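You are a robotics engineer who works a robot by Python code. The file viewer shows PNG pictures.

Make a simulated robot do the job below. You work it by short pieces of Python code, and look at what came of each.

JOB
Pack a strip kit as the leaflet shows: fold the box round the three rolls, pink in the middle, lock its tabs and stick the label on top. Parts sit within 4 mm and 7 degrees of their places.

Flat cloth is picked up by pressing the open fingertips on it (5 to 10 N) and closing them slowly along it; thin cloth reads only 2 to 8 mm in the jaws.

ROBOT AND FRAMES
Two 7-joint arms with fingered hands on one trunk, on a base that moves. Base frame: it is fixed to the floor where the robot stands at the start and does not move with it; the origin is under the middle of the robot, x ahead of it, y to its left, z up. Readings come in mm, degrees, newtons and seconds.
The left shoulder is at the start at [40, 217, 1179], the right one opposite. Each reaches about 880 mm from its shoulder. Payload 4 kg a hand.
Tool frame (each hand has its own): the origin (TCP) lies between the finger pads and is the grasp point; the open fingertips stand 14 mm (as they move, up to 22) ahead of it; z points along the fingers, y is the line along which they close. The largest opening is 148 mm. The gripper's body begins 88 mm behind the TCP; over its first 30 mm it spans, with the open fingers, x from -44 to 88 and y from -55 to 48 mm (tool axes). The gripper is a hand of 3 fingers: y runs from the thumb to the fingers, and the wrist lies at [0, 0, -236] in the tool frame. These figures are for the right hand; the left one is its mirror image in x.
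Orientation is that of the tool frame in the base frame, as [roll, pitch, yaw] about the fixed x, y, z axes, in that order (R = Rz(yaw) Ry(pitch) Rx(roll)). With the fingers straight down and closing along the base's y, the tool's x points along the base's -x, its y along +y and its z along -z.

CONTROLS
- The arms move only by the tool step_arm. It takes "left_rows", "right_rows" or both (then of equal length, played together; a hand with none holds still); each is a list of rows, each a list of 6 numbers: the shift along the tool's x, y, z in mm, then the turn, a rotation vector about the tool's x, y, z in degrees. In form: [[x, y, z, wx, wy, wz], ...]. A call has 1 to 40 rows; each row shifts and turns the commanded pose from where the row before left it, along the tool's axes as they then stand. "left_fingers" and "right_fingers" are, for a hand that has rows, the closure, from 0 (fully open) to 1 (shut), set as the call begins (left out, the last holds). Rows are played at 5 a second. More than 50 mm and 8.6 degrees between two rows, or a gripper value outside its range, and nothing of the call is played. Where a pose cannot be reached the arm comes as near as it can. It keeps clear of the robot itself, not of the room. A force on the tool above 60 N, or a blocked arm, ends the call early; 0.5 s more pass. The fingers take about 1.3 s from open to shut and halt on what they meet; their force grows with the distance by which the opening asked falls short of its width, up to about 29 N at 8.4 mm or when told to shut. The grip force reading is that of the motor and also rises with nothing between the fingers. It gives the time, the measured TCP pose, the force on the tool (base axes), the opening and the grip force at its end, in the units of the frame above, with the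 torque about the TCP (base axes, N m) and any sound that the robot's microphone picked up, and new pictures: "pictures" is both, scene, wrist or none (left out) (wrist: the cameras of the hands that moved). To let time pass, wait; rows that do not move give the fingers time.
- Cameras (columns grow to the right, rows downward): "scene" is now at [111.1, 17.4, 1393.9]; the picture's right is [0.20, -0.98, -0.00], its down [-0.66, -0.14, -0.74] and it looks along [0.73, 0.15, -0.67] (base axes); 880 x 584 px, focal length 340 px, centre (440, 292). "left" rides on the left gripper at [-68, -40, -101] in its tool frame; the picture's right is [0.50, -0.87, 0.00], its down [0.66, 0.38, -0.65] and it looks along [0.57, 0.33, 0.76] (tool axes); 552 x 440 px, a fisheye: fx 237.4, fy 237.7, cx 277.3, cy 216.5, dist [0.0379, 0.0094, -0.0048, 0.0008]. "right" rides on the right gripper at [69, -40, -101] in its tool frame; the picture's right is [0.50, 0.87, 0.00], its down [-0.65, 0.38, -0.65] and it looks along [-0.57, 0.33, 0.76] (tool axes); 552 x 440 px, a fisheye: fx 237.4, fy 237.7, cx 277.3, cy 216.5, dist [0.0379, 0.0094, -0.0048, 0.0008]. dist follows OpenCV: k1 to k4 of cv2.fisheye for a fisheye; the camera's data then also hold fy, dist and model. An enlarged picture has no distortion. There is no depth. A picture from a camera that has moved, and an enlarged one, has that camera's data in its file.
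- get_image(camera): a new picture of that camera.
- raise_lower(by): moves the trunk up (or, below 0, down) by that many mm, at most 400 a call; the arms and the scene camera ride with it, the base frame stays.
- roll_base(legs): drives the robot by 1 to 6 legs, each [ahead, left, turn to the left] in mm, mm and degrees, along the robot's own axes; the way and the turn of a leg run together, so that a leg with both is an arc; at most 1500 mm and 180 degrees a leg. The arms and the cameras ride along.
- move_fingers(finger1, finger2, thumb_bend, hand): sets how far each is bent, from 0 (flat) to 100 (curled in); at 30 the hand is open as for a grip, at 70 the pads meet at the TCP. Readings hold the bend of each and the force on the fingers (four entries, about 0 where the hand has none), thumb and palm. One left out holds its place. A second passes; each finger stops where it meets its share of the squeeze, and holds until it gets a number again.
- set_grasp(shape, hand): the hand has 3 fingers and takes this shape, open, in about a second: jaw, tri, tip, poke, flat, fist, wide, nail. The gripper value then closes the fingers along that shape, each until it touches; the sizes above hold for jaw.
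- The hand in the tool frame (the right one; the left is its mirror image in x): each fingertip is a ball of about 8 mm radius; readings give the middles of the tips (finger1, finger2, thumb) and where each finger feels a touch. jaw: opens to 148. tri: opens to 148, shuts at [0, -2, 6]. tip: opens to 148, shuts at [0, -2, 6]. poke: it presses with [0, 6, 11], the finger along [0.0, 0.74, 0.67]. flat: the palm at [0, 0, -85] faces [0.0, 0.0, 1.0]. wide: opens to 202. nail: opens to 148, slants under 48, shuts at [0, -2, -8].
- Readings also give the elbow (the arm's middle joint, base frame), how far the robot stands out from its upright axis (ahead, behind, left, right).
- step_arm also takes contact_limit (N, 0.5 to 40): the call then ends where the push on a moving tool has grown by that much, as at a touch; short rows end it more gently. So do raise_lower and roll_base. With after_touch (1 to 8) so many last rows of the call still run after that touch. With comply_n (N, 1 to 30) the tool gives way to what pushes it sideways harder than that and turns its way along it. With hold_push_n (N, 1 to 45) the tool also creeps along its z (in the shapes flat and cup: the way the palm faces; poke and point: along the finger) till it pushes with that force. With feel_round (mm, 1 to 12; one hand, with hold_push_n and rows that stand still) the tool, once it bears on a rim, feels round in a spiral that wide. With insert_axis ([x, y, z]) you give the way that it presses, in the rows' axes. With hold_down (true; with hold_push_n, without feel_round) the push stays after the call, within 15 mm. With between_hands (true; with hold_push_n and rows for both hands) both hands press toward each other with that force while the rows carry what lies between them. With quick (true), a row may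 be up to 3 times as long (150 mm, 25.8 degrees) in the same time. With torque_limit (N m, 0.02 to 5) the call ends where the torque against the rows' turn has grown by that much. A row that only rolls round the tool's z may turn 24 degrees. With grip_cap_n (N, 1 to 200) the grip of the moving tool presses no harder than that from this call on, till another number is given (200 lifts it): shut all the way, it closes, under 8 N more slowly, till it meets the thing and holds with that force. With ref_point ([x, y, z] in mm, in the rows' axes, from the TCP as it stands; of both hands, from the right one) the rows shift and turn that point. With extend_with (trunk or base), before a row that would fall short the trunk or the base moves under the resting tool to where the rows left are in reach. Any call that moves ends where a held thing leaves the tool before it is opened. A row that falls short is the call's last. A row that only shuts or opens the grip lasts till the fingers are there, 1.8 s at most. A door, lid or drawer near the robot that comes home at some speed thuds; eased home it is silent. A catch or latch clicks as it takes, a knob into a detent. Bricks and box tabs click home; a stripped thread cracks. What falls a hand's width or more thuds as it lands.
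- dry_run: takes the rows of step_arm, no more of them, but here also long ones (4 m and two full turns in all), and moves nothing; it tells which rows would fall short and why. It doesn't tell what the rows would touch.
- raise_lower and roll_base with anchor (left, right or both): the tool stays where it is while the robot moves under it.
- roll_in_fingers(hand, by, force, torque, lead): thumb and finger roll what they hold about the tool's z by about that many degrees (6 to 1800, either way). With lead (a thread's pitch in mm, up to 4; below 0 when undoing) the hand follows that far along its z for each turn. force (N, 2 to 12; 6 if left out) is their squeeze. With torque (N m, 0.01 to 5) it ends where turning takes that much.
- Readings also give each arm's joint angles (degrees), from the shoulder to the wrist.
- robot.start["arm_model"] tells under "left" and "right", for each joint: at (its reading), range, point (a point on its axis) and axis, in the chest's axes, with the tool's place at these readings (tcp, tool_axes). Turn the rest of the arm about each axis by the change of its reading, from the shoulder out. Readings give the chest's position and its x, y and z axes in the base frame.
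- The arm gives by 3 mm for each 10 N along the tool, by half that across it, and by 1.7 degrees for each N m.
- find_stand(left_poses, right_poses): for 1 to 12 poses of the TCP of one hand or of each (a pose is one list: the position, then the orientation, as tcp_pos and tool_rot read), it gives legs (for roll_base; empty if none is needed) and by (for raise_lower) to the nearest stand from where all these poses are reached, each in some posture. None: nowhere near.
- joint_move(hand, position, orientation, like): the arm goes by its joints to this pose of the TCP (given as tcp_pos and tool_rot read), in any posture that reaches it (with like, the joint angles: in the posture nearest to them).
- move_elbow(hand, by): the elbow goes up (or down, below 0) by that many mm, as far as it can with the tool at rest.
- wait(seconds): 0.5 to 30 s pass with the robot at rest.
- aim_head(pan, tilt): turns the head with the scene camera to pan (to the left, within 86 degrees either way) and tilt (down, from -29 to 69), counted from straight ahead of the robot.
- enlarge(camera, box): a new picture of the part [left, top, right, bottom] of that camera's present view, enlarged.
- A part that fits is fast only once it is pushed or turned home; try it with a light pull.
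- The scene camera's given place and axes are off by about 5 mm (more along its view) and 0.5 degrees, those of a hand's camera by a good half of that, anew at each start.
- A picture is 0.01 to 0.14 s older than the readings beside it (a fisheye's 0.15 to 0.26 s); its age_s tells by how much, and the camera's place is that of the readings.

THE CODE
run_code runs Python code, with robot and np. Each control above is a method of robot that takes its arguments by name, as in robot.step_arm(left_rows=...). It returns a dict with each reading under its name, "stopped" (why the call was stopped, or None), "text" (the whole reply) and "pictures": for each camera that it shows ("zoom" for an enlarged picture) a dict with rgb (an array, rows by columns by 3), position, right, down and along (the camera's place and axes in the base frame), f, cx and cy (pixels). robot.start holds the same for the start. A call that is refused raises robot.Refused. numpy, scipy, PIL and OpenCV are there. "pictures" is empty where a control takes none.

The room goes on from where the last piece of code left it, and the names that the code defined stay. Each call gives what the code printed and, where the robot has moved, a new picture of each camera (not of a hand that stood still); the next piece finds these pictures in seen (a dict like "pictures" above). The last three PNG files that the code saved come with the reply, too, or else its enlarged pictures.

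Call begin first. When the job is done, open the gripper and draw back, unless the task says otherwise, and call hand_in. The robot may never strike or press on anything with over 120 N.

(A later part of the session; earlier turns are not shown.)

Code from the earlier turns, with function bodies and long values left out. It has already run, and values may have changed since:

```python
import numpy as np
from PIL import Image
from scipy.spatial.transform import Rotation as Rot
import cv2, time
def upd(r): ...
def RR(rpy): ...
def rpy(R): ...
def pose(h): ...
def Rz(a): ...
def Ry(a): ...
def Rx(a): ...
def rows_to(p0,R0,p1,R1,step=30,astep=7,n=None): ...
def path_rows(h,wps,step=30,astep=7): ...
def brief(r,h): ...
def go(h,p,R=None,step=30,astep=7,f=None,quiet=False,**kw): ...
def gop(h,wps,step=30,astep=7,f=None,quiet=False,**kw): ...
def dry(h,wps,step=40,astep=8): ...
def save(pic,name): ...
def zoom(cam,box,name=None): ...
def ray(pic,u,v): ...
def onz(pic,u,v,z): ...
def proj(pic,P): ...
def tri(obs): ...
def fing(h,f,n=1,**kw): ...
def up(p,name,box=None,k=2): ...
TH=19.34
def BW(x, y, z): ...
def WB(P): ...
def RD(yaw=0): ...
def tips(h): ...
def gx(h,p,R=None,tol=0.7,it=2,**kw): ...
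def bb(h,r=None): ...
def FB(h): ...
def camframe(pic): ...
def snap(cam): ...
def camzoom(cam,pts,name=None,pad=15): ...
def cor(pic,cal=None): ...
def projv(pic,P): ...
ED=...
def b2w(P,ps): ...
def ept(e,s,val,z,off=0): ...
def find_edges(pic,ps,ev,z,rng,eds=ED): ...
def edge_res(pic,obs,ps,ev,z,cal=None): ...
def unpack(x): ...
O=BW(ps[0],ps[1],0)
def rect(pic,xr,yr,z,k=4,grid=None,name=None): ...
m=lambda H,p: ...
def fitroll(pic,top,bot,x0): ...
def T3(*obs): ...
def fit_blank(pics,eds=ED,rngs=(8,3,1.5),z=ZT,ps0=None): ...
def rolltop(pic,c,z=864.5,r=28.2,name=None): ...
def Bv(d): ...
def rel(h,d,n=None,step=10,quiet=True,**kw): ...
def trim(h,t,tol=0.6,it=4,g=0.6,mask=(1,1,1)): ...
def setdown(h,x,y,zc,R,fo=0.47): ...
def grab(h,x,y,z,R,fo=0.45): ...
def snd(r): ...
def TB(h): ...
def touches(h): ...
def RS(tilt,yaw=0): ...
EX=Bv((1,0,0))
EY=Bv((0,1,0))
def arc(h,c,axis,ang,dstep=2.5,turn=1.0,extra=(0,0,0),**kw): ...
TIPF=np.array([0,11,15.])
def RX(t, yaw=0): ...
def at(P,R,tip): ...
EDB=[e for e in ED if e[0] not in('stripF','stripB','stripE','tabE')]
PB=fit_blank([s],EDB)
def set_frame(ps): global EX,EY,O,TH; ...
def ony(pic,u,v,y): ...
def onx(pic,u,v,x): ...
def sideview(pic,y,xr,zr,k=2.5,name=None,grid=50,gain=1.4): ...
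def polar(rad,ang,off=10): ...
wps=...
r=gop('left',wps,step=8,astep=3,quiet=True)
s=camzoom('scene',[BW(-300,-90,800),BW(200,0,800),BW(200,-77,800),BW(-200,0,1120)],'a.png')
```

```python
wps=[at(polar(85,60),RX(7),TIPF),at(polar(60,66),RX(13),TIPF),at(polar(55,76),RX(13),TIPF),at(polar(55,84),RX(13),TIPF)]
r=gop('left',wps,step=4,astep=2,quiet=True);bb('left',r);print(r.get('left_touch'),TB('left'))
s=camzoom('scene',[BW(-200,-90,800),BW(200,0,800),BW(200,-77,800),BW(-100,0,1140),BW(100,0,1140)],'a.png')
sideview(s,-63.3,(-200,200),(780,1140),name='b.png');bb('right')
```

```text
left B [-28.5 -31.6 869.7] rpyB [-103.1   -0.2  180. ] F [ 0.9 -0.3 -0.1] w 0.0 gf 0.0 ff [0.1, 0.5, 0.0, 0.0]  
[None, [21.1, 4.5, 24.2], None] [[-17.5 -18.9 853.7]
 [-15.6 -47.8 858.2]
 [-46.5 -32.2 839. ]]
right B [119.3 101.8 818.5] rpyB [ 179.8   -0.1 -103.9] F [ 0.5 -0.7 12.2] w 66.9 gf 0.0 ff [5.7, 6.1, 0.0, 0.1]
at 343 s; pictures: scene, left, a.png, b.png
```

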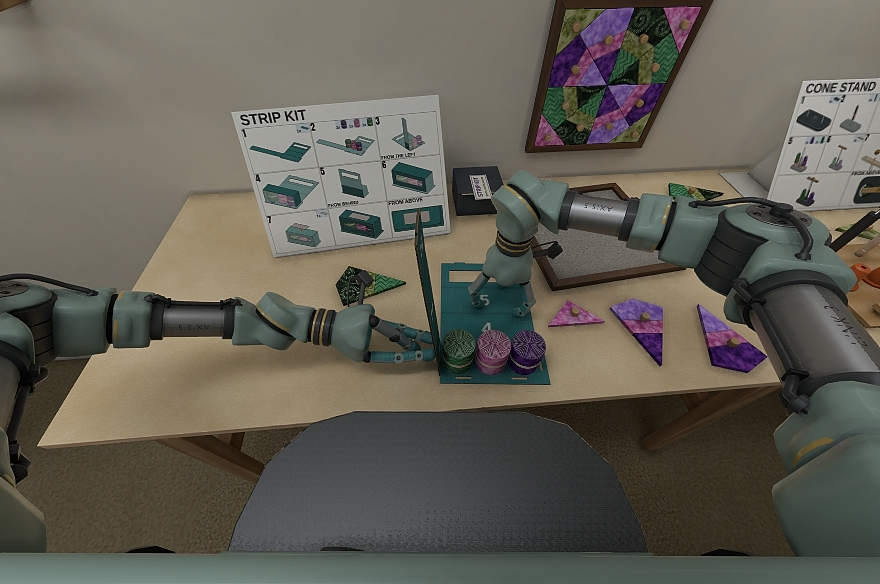

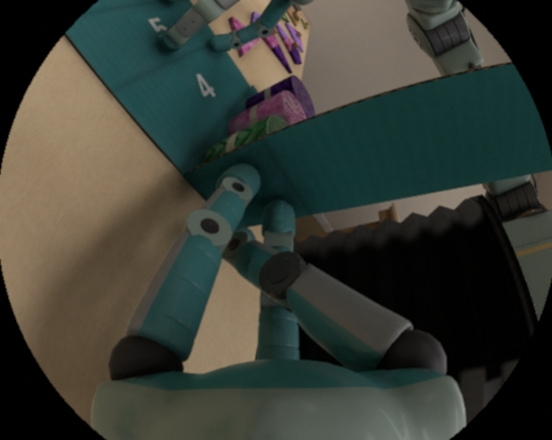

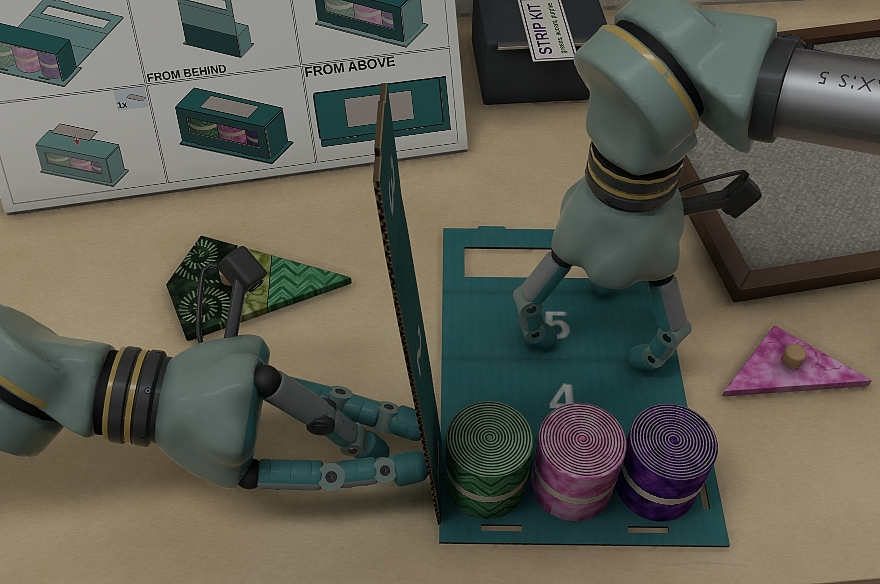

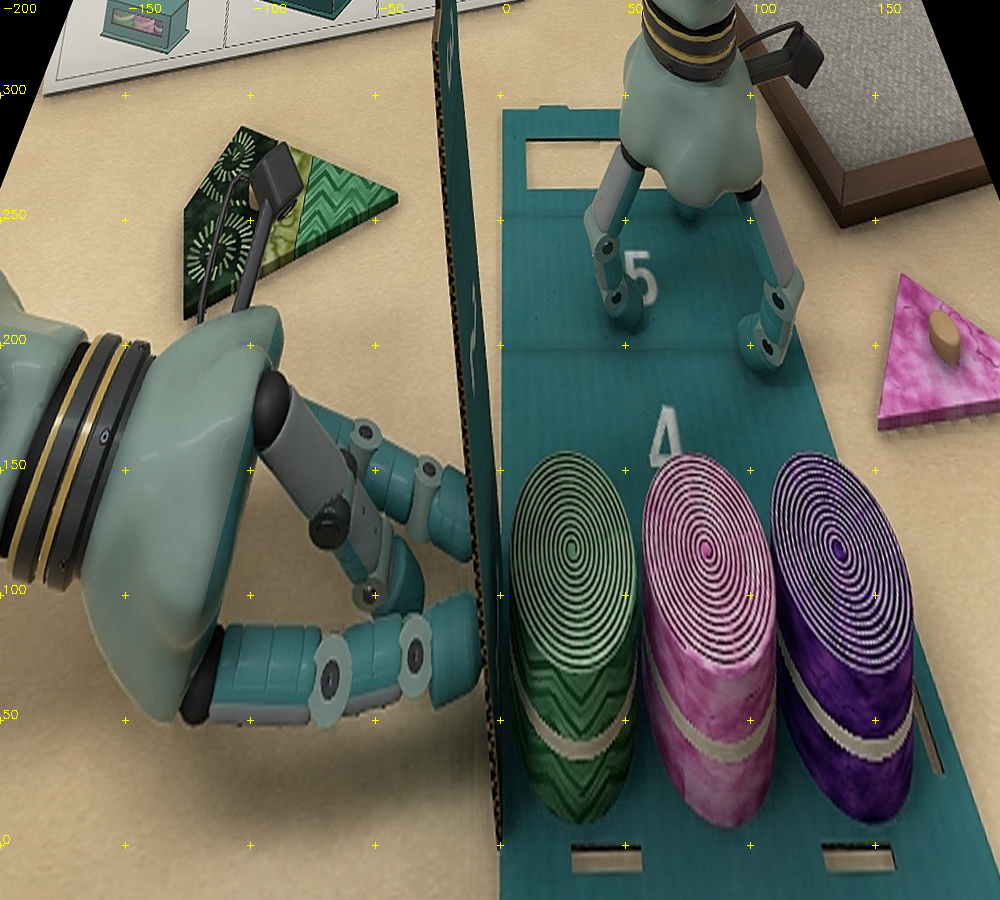

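```python
r=rel('left',(5,0,0),n=5,quiet=False);print(TB('left'))
r=upd(robot.wait(seconds=2));print(r['left_finger forces'])
s=camzoom('scene',[BW(-100,-90,800),BW(100,0,800),BW(100,-77,800),BW(-50,0,1140),BW(50,0,1140)])
i1=sideview(s,-63.3,(-100,100),(780,1140))
r=rel('left',(-22,0,-3),n=11,quiet=False);r=upd(robot.wait(seconds=1));print(r['left_finger forces'])
s=camzoom('scene',[BW(-200,-90,800),BW(100,0,800),BW(100,-77,800),BW(-200,0,1140),BW(50,0,1140)],'a.png')
i2=sideview(s,-63.3,(-200,100),(780,1140))
Image.fromarray(np.hstack([i1,i2])).save('b.png')
```

```text
left B [-23.5 -32.6 868.6] rpyB [-103.2   -0.2 -179.9] F [-0.5  0.1  0.1] w 0.0 gf 0.1 ff [0.1, 0.5, 0.0, 0.1]  
[[-12.5 -19.9 852.6]
 [-10.8 -47.5 857.2]
 [-41.5 -33.2 837.9]]
[0.0, 0.4, 0.0, 0.1, 0.0, 0.0]
left B [-44.1 -32.1 865.1] rpyB [-103.1   -0.2 -179.9] F [-0.3  0.2 -0.7] w 0.0 gf 0.1 ff [0.0, 0.0, 0.1, 0.0]  
[0.0, 0.2, 0.0, 0.0, 0.0, 0.0]
at 350 s; pictures: scene, left, a.png, b.png
```

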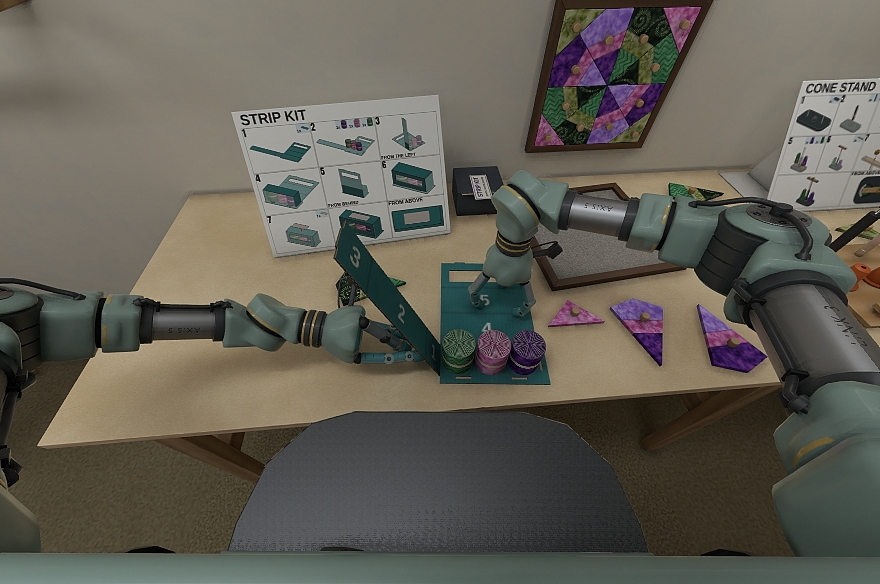

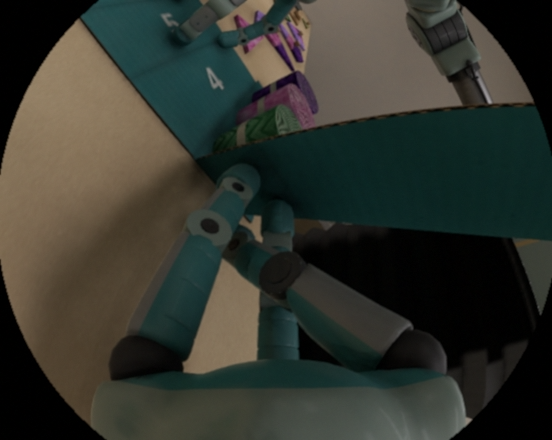

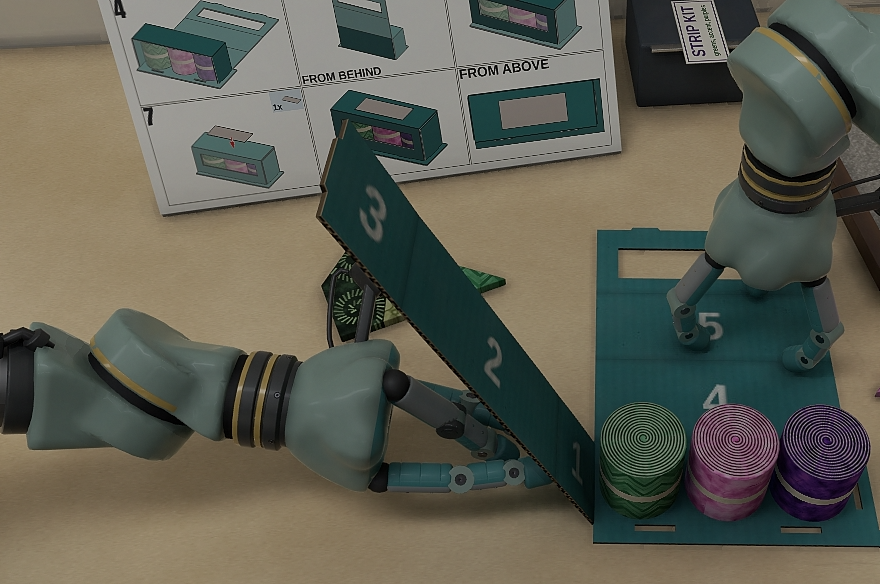

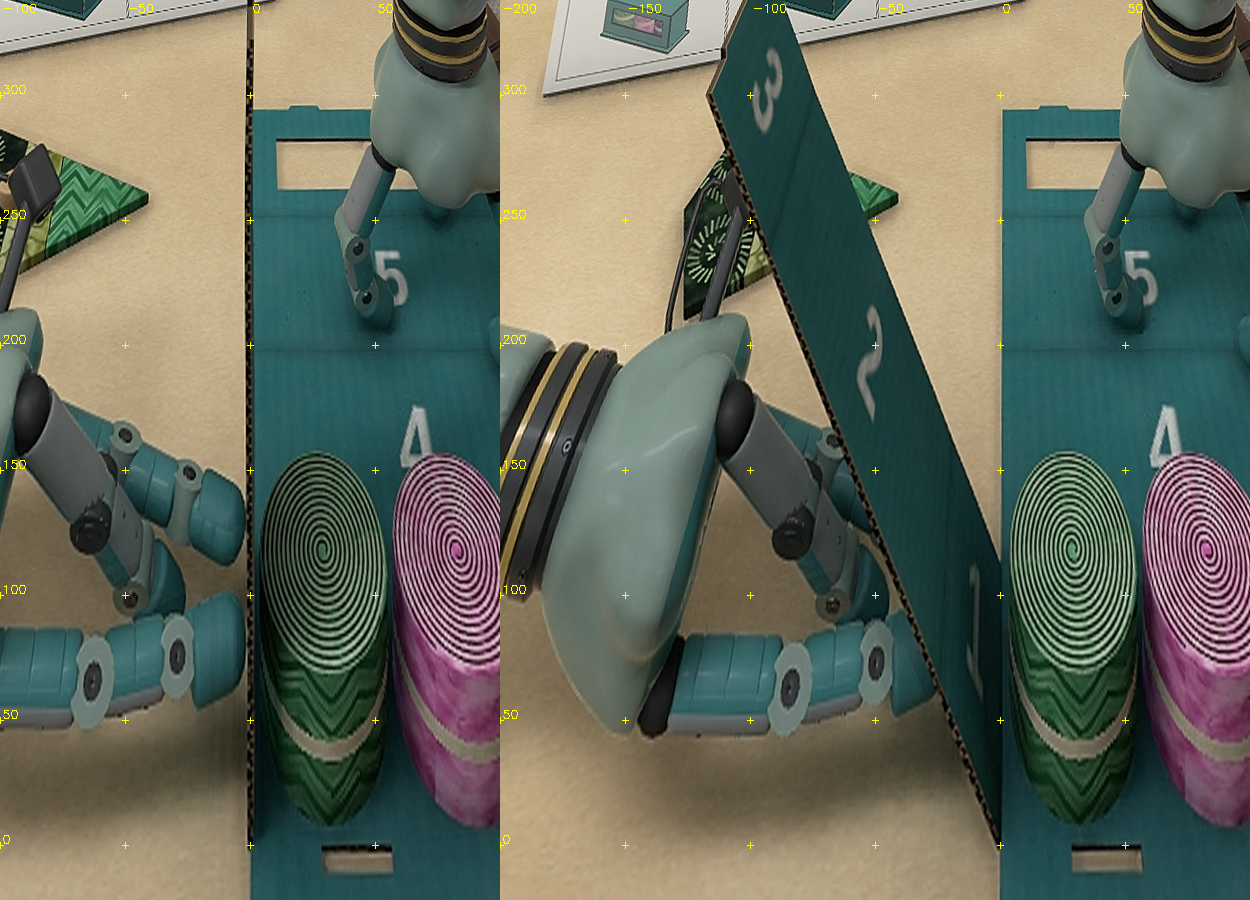

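```python
rel('right',(0,0,40),step=10)
r=go('right',BW(330,40,950),RD(40),quiet=True);bb('right',r)
H1=np.array([0,801.3]);L1=70.2;L2=184.7
def chain_pt(t1,t2,L,off=11.0,y=-32.6):
    a=np.radians(t1);b=np.radians(t1+t2)
    p=H1+L1*np.array([-np.cos(a),np.sin(a)])+L*np.array([-np.cos(b),np.sin(b)])+off*np.array([-np.sin(b),-np.cos(b)])
    return (p[0],y,p[1])
wps=[at(chain_pt(67,0,20),RX(6),TIPF),at(chain_pt(66,3,80),RX(0),TIPF),at(chain_pt(66,7,150),RX(0),TIPF),at(chain_pt(68,9,195),RX(0),TIPF),at(chain_pt(80,15,195),RX(3),TIPF),at(chain_pt(88,20,195),RX(10),TIPF)]
dry('left',wps+[at(chain_pt(90,45,180),RX(35),TIPF),at(chain_pt(90,70,165),RX(55),TIPF),at(chain_pt(90,90,150),RX(70),TIPF)])
r=gop('left',wps,step=8,astep=3,quiet=True);bb('left',r);print(r.get('left_touch'),TB('left'))
def look(name='a.png',side='b.png',xr=(-100,300),zr=(780,1140),y=-63.3,k=2.5):
    s=camzoom('scene',[BW(xr[0],-90,800),BW(xr[1],0,800),BW(xr[1],-77,800),BW(xr[0],0,zr[1]),BW(xr[1],0,min(zr[1],1000))],name,pad=4)
    sideview(s,y,xr,zr,name=side,k=k);return s
s=look()
```

```text
right B [329.7  40.4 948.3] rpyB [ 179.7    0.3 -139.9] F [-0.3  0.7 -0.4] w 67.2 gf 0.0 ff [0.0, 0.0, 0.0, 0.0]  
every row is in reach
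left fingertips at the last pose, as now bent (base frame): [[649.0, -172.0, 882.0], [623.0, -185.0, 884.0], [627.0, -148.0, 900.0]]
left B [  32.8  -33.6 1074.3] rpyB [-100.     0.1  180. ] F [0.2 0.5 0.7] w 0.0 gf 0.0 ff [0.1, 0.0, 0.0, 0.0]  
None [[  45.1  -21.4 1059.4]
 [  46.1  -48.5 1063.6]
 [  16.5  -34.1 1042.6]]
at 364 s; pictures: scene, right, left, a.png, b.png
```

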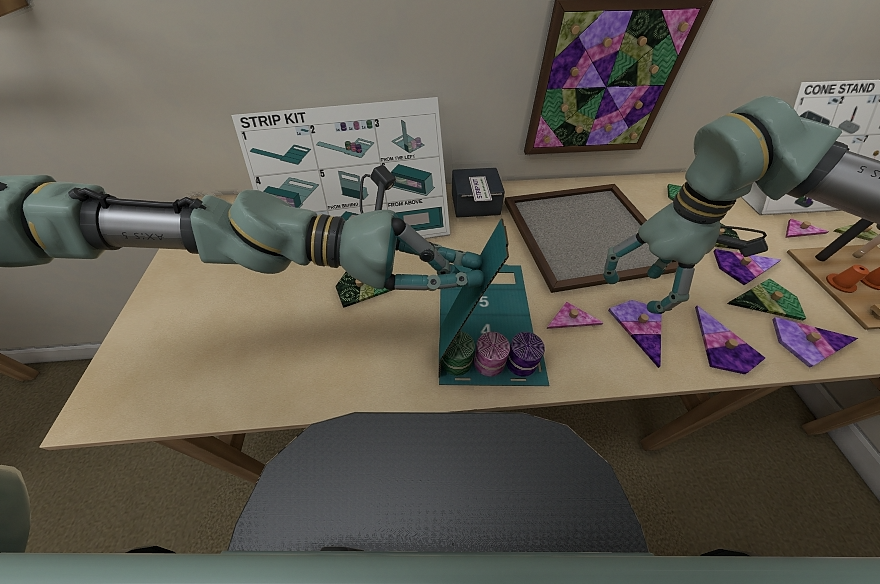

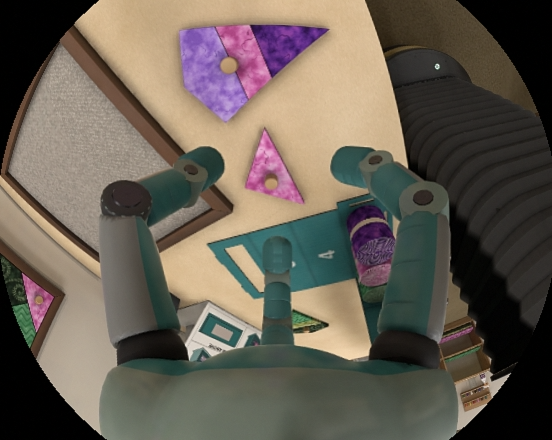

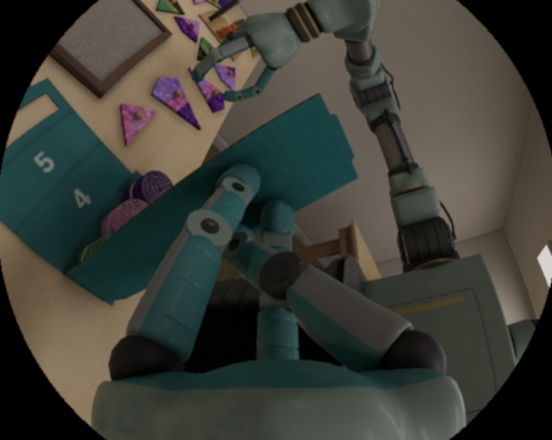

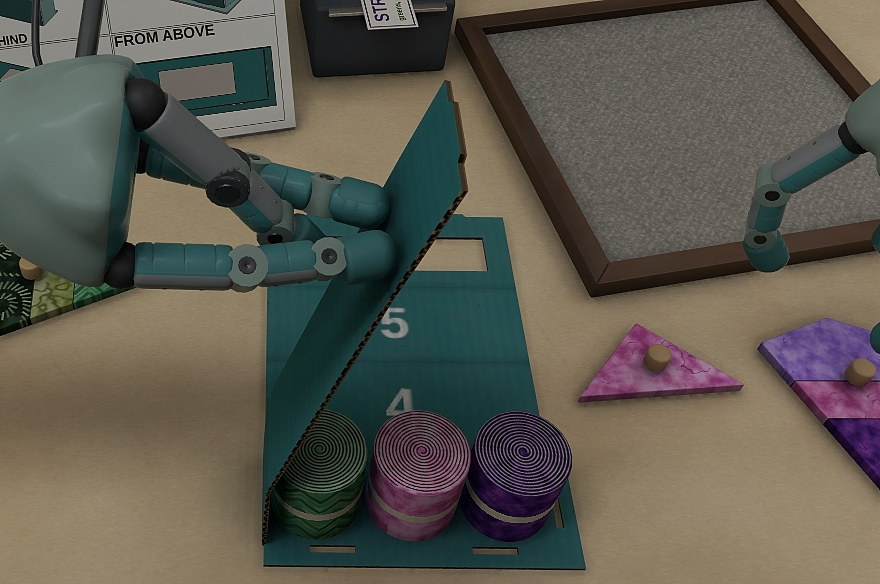

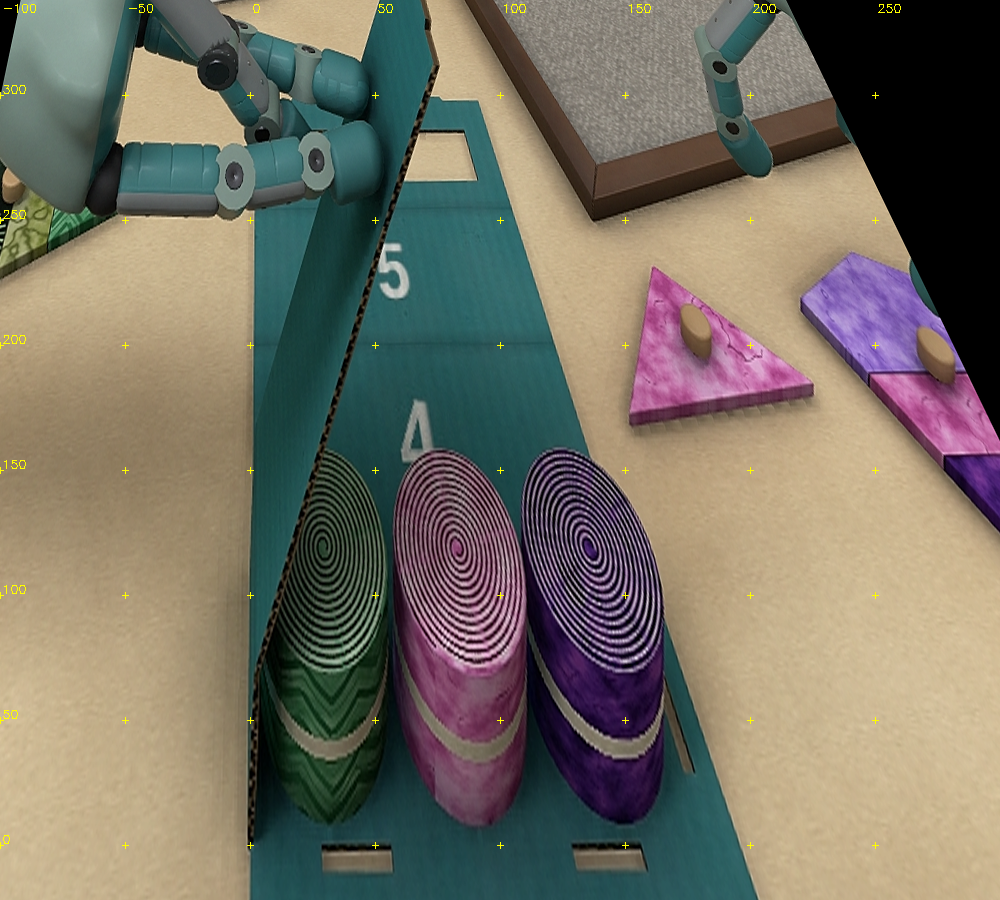

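```python
wps=[at(chain_pt(91,27,186),RX(20),TIPF),at(chain_pt(91,40,176),RX(32),TIPF),at(chain_pt(91,55,165),RX(45),TIPF)]
r=gop('left',wps,step=6,astep=3,quiet=True);bb('left',r);print(r.get('left_touch'),TB('left'))
s=look(zr=(780,1080))
```

```text
left B [128.7 -31.8 991.9] rpyB [-135.2    0.3 -179.9] F [-0.3 -0.1  0.5] w 0.0 gf 0.0 ff [0.1, 0.0, 0.0, 0.0]  
None [[129.4 -19.9 973.2]
 [133.5 -46.6 975.4]
 [ 97.2 -32.3 975.4]]
at 369 s; pictures: scene, left, a.png, b.png
```

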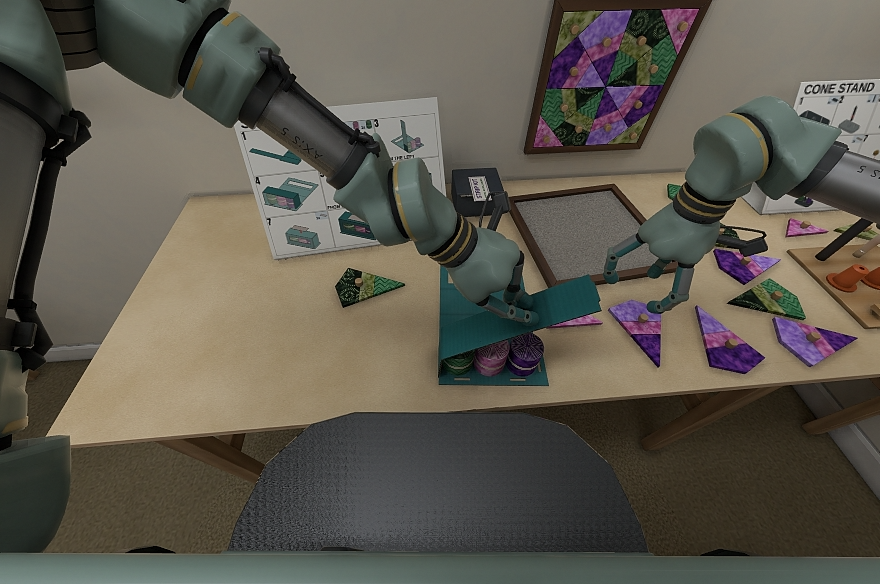

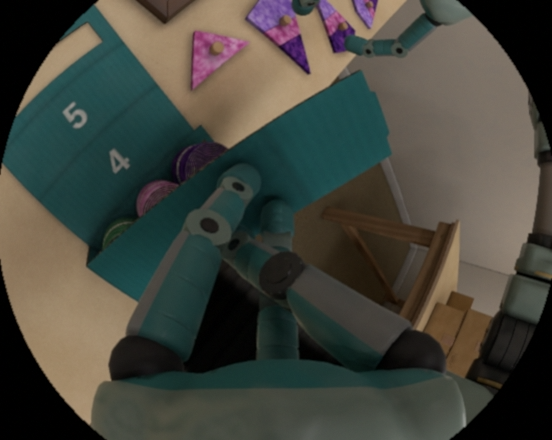

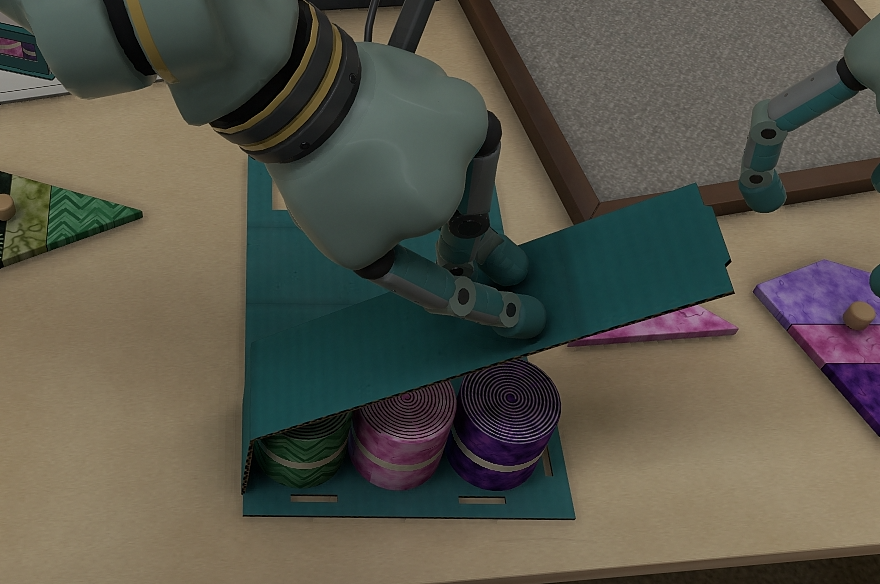

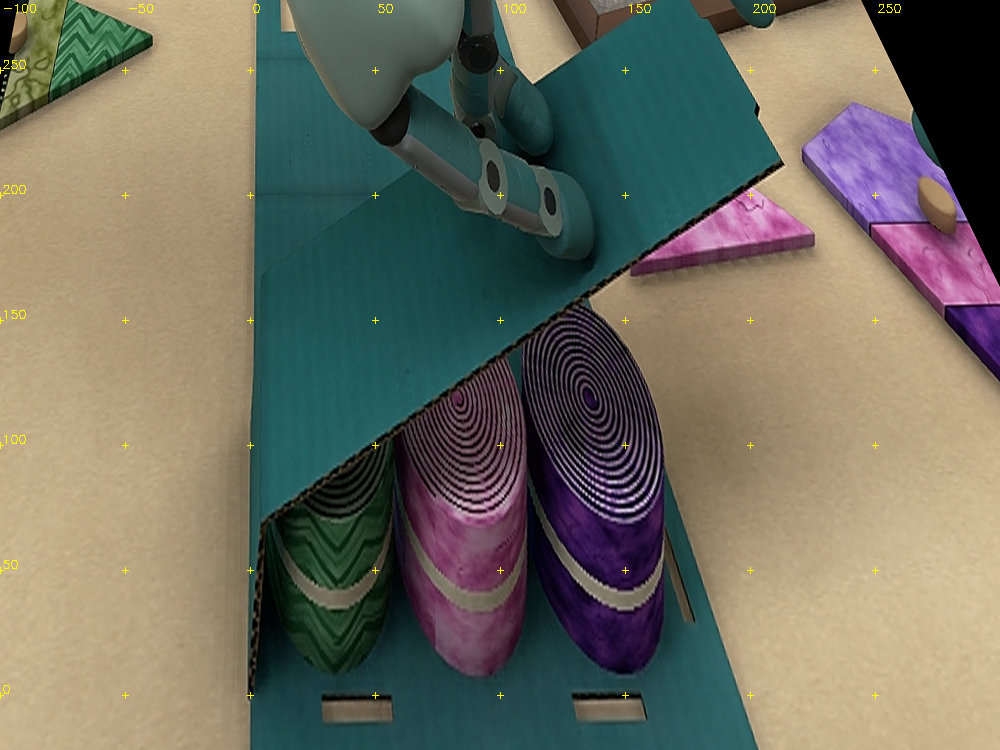

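```python
wps=[at(chain_pt(91,70,154),RX(57),TIPF),at(chain_pt(90,82,146),RX(66),TIPF),at(chain_pt(90,90.5,141),RX(70),TIPF)]
r=gop('left',wps,step=5,astep=3,quiet=True);bb('left',r);print(r.get('left_touch'),TB('left'))
s=look(xr=(-60,280),zr=(780,960),k=3)
```

```text
left B [148.1 -33.6 898.5] rpyB [-160.    -0.5 -179.8] F [-0.   0.9  0.3] w 0.0 gf 0.1 ff [0.1, 0.0, 0.0, 0.0]  
None [[140.9 -21.9 881.1]
 [145.6 -48.6 881.7]
 [112.6 -34.2 896.7]]
at 376 s; pictures: scene, left, a.png, b.png
```

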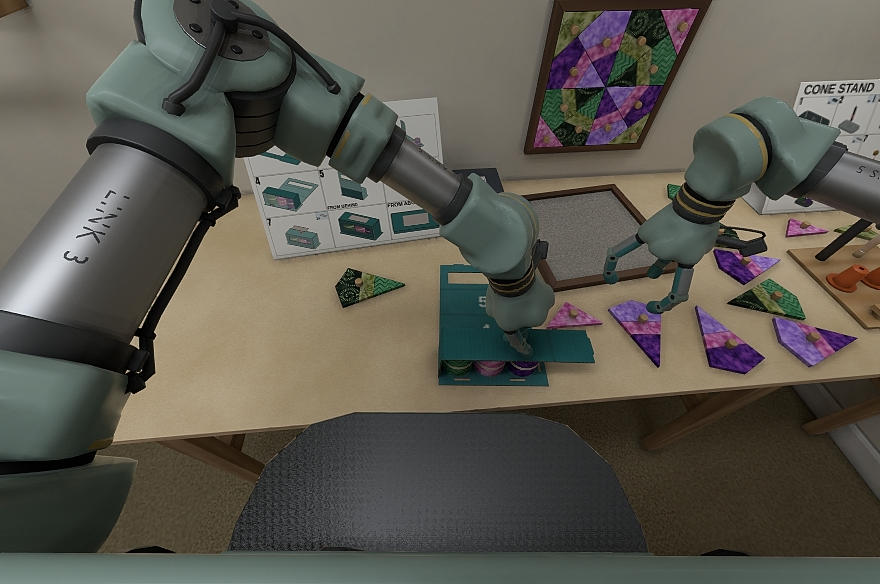

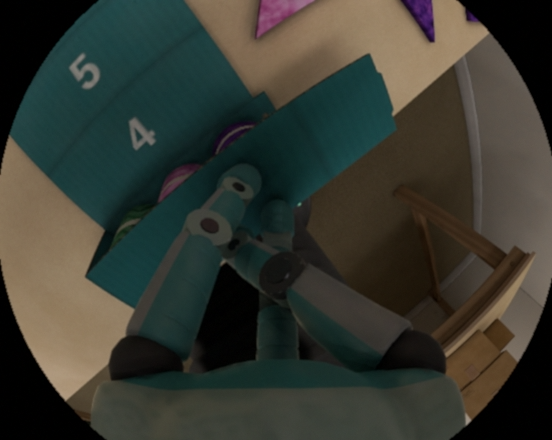

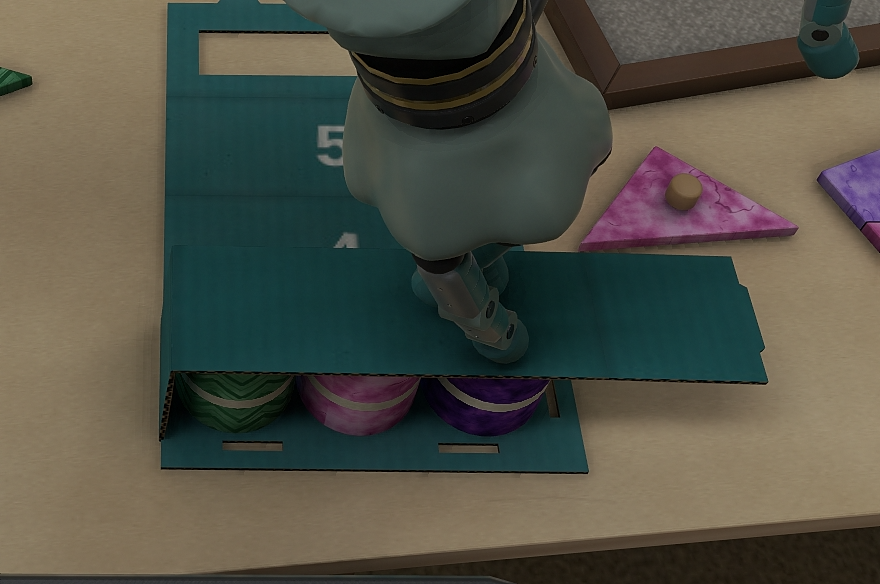

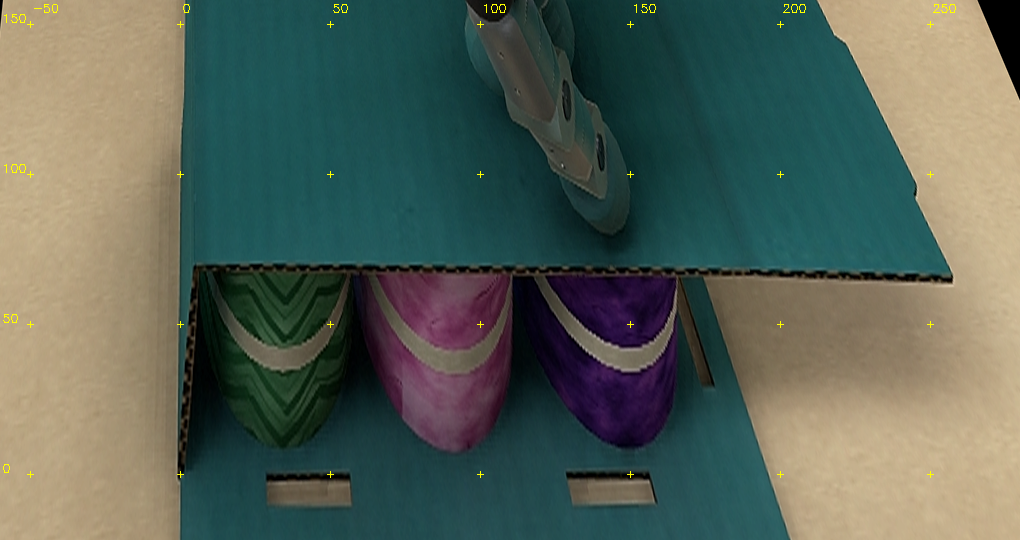

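```python
def RXn(t,yaw=0): # pointing -x(B), pitched t below horizontal, camera to the front
    return Rz(yaw)@Rot.from_rotvec(EY*np.radians(90-t)).as_matrix()@RD(0)
r=upd(robot.set_grasp(shape='flat',hand='right'));r=upd(robot.wait(seconds=0.6));print(r['right_fingertips'])
wps=[at((300,-32,930),RXn(55),TIPF),at((238,-32,900),RXn(55),TIPF),at((236,-32,885.5),RXn(55),TIPF)]
dry('right',wps+[at((230,-32,850),RXn(45),TIPF),at((196,-32,822),RXn(35),TIPF)])
r=gop('right',wps,step=12,quiet=True);bb('right',r);print(TB('right'))
r=rel('left',(-6,0,22),n=8,quiet=False)
r=rel('left',(-40,0,50),n=5,quiet=False)
s=look(xr=(-60,280),zr=(780,960),k=3)
```

```text
[[12.8, 12.8, 15.6], [-14.4, 7.6, 14.5], [-0.3, 33.8, -10.3]]
every row is in reach
right fingertips at the last pose, as now bent (base frame): [[639.0, -225.0, 823.0], [667.0, -219.0, 819.0], [654.0, -230.0, 855.0]]
right B [252.4 -33.  890.1] rpyB [ 145.6   -0.1 -179.9] F [ 0.  -0.3 -0.1] w 0.1 gf 0.1 ff [0.0, 0.0, 0.0, 0.0]  
[[233.7 -46.4 884.4]
 [237.9 -18.6 882.4]
 [230.3 -32.7 917.7]]
left B [142.5 -33.8 919.7] rpyB [-160.    -0.5 -179.8] F [ 0.4  0.7 -0.5] w 0.0 gf 0.0 ff [0.0, 0.1, 0.0, 0.0]  
left B [101.  -35.2 969.9] rpyB [-159.9   -0.5 -179.8] F [-1.   0.4  0. ] w 0.0 gf 0.1 ff [0.1, 0.0, 0.1, 0.0]
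at 385 s; pictures: scene, right, left, a.png, b.png
```

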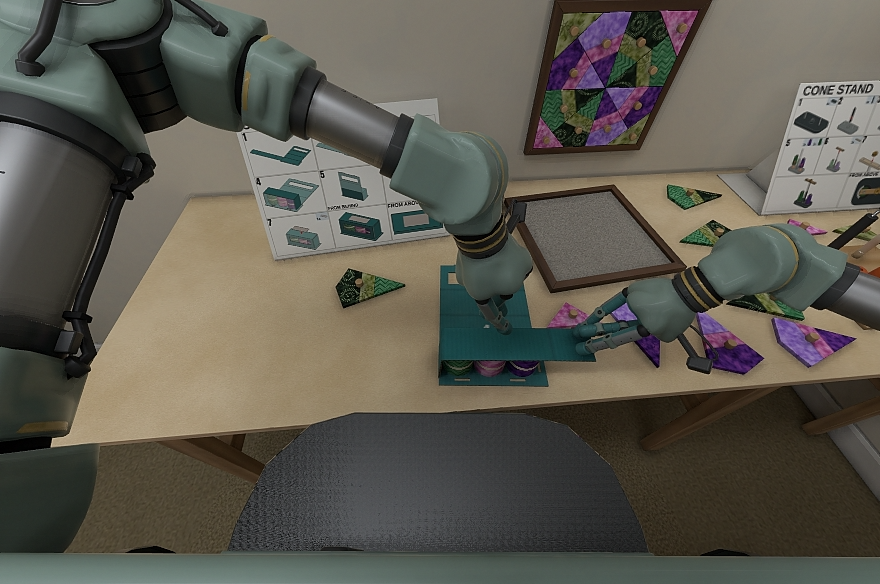

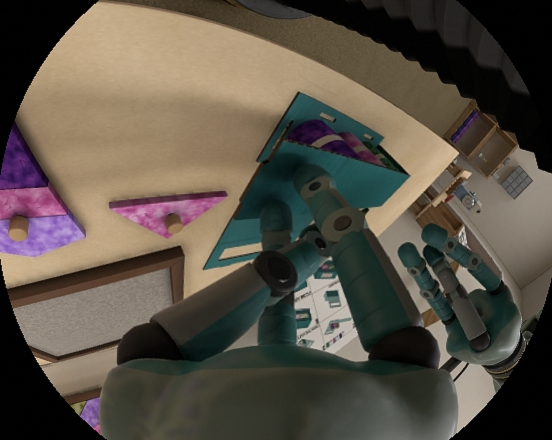

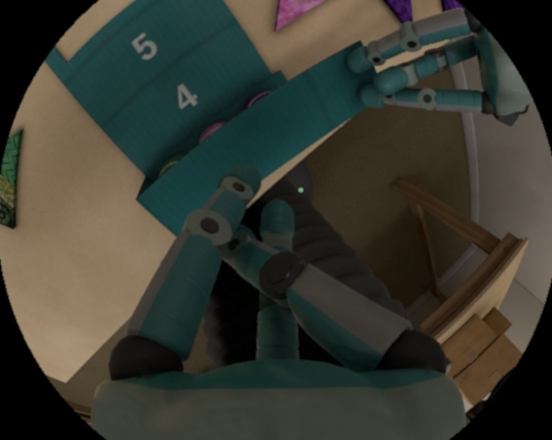

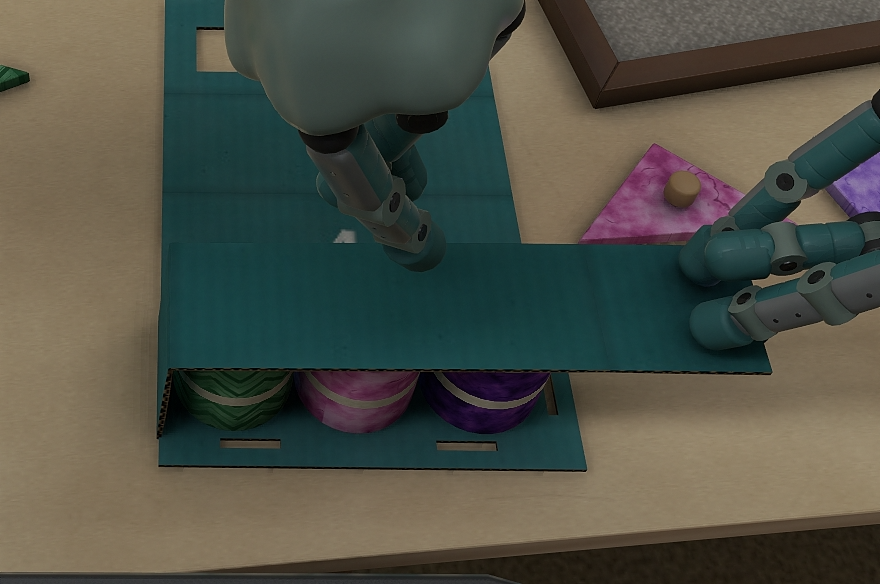

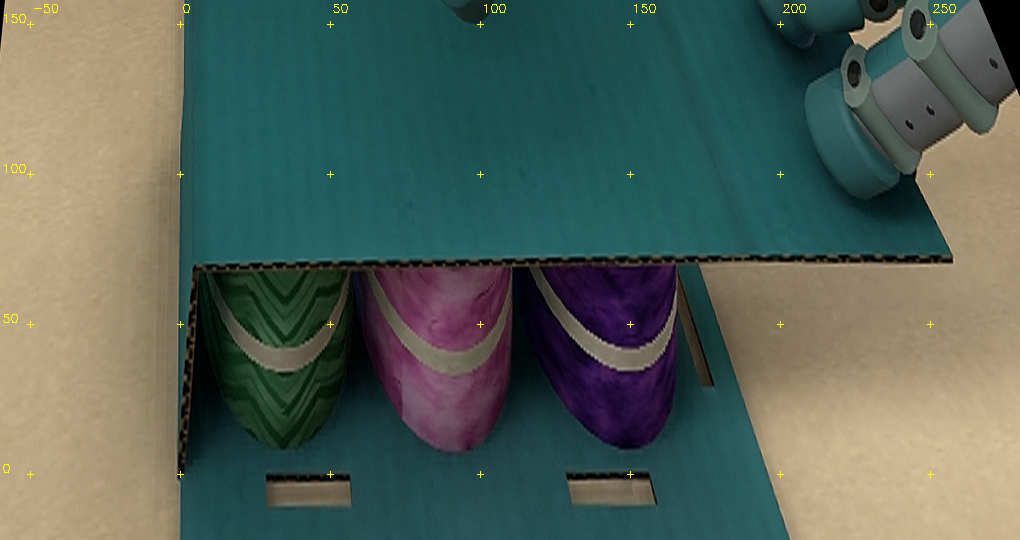

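```python
EDF=[e for e in ED if e[0] in('front','right','lidR','lidL','end','wB','wF','wL','wR','s1i','s1o')]
r=upd(robot.set_grasp(shape='tri',hand='left'))
wps=[(BW(95,-44.5,950),RD(90)),(BW(95,-44.5,905),RD(90))]
dry('left',wps+[(BW(95,-44.5,880),RD(90))])
r=gop('left',wps,f=0.28,quiet=True);fing('left',0.28,3);bb('left',r)
s=camzoom('scene',[BW(-20,-90,800),BW(200,215,800),BW(200,-77,800),BW(-20,215,800)]);fit_blank([s],EDF,rngs=(3,1.5))
r=go('left',BW(95,-44.5,881),RD(90),step=5,quiet=True);trim('left',(95,-44.5,879.5));bb('left',r);print(TB('left'))
s=look(xr=(-60,280),zr=(780,960),k=3)
```

```text
every row is in reach
left fingertips at the last pose, as now bent (base frame): [[552.0, -78.0, 872.0], [595.0, -204.0, 871.0], [684.0, -106.0, 873.0]]
left B [ 95.5 -44.  903.3] rpyB [-179.8   -0.1  -90.2] F [-0.6 -0.1  0.2] w 105.6 gf 0.0 ff [0.0, 0.1, 0.0, 0.0]  
blank pose [0.14 0.04 0.15] n 159 med 0.05
left B [ 95.7 -44.9 879.2] rpyB [-179.8    0.1  -89.7] F [ 0.1  0.3 -0.2] w 105.6 gf 0.0 ff [0.0, 0.0, 0.0, 0.0]  
[[ 42.9 -75.9 872.7]
 [149.2 -75.8 872.7]
 [ 95.4  15.8 873.4]]
at 394 s; pictures: scene, left, a.png, b.png
```

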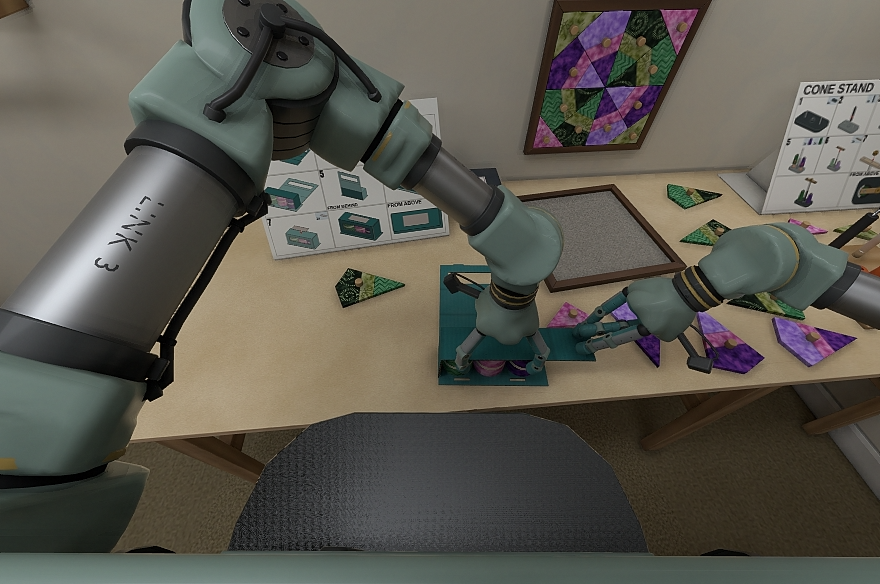

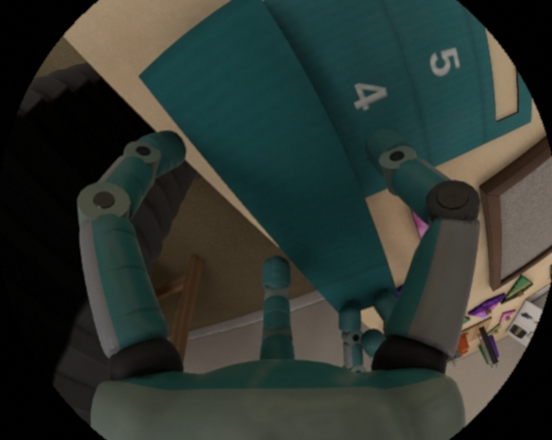

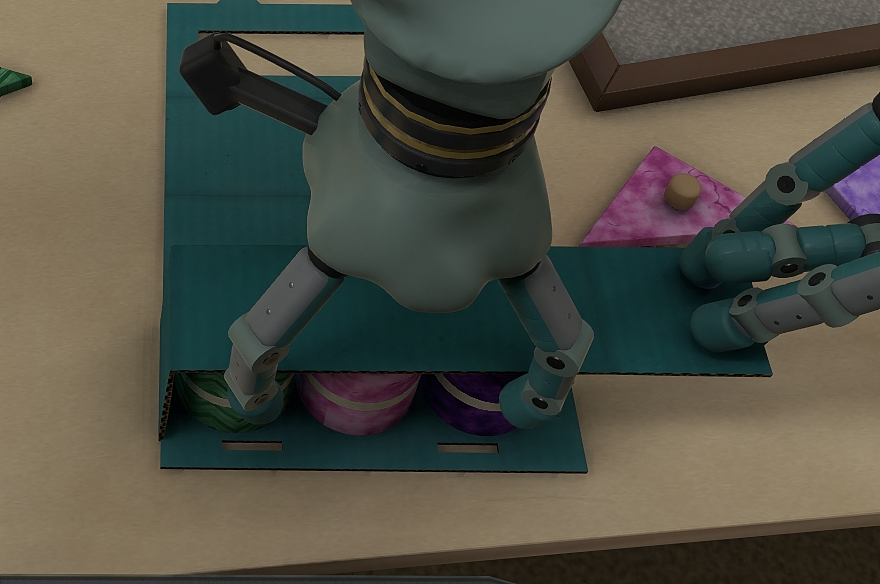

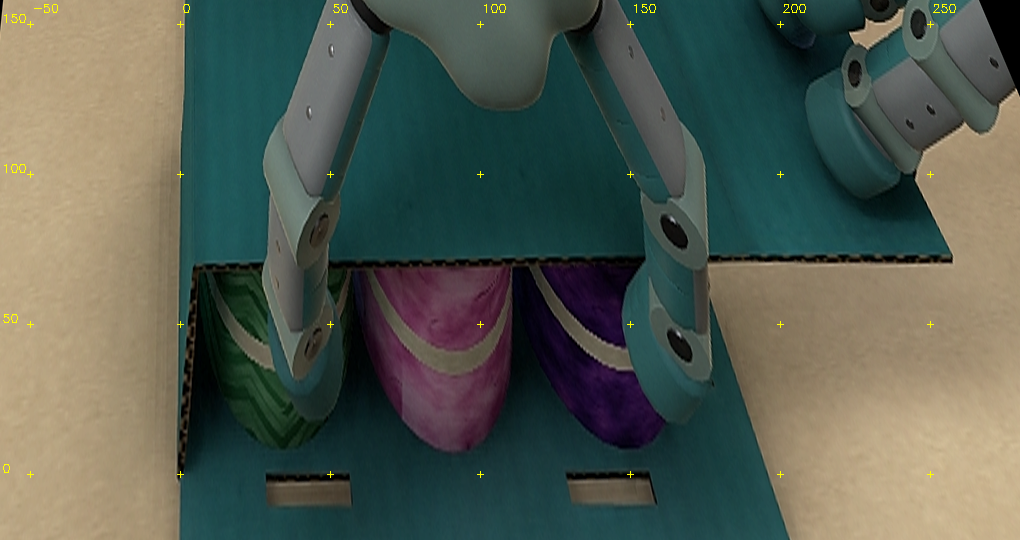

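```python
fing('left',0.38,3)
r=fing('left',0.62,7,grip_cap_n=7.5);bb('left',r);print(TB('left'),r['left_fingertips'],r.get('left_touch'),r['left_finger forces'])
s=look(xr=(-60,280),zr=(780,960),k=3)
s2=camzoom('scene',[BW(-20,-90,800),BW(200,215,800),BW(200,-77,800),BW(-20,215,800)]);PB=fit_blank([s2],EDF,rngs=(3,1.5))
```

```text
left B [ 95.6 -44.8 879.3] rpyB [-179.7    0.1  -89.7] F [0.2 0.9 0. ] w 76.7 gf 7.4 ff [4.8, 4.8, 0.0, 0.1]  
[[ 60.3 -67.8 872.5]
 [131.2 -67.5 872.9]
 [ 96.2   5.5 873.3]] [[-35.4, 22.9, 6.7], [35.5, 22.9, 6.2], [0.8, -50.2, 6.3]] [[-34.8, 16.7, 5.8], [36.4, 17.3, 5.3], [0.0, -45.6, 6.3]] [4.8, 4.8, 0.0, 0.1, 9.5, 0.1]
blank pose [ 0.65  1.59 -0.15] n 165 med 0.06
at 397 s; pictures: scene, left, a.png, b.png
```

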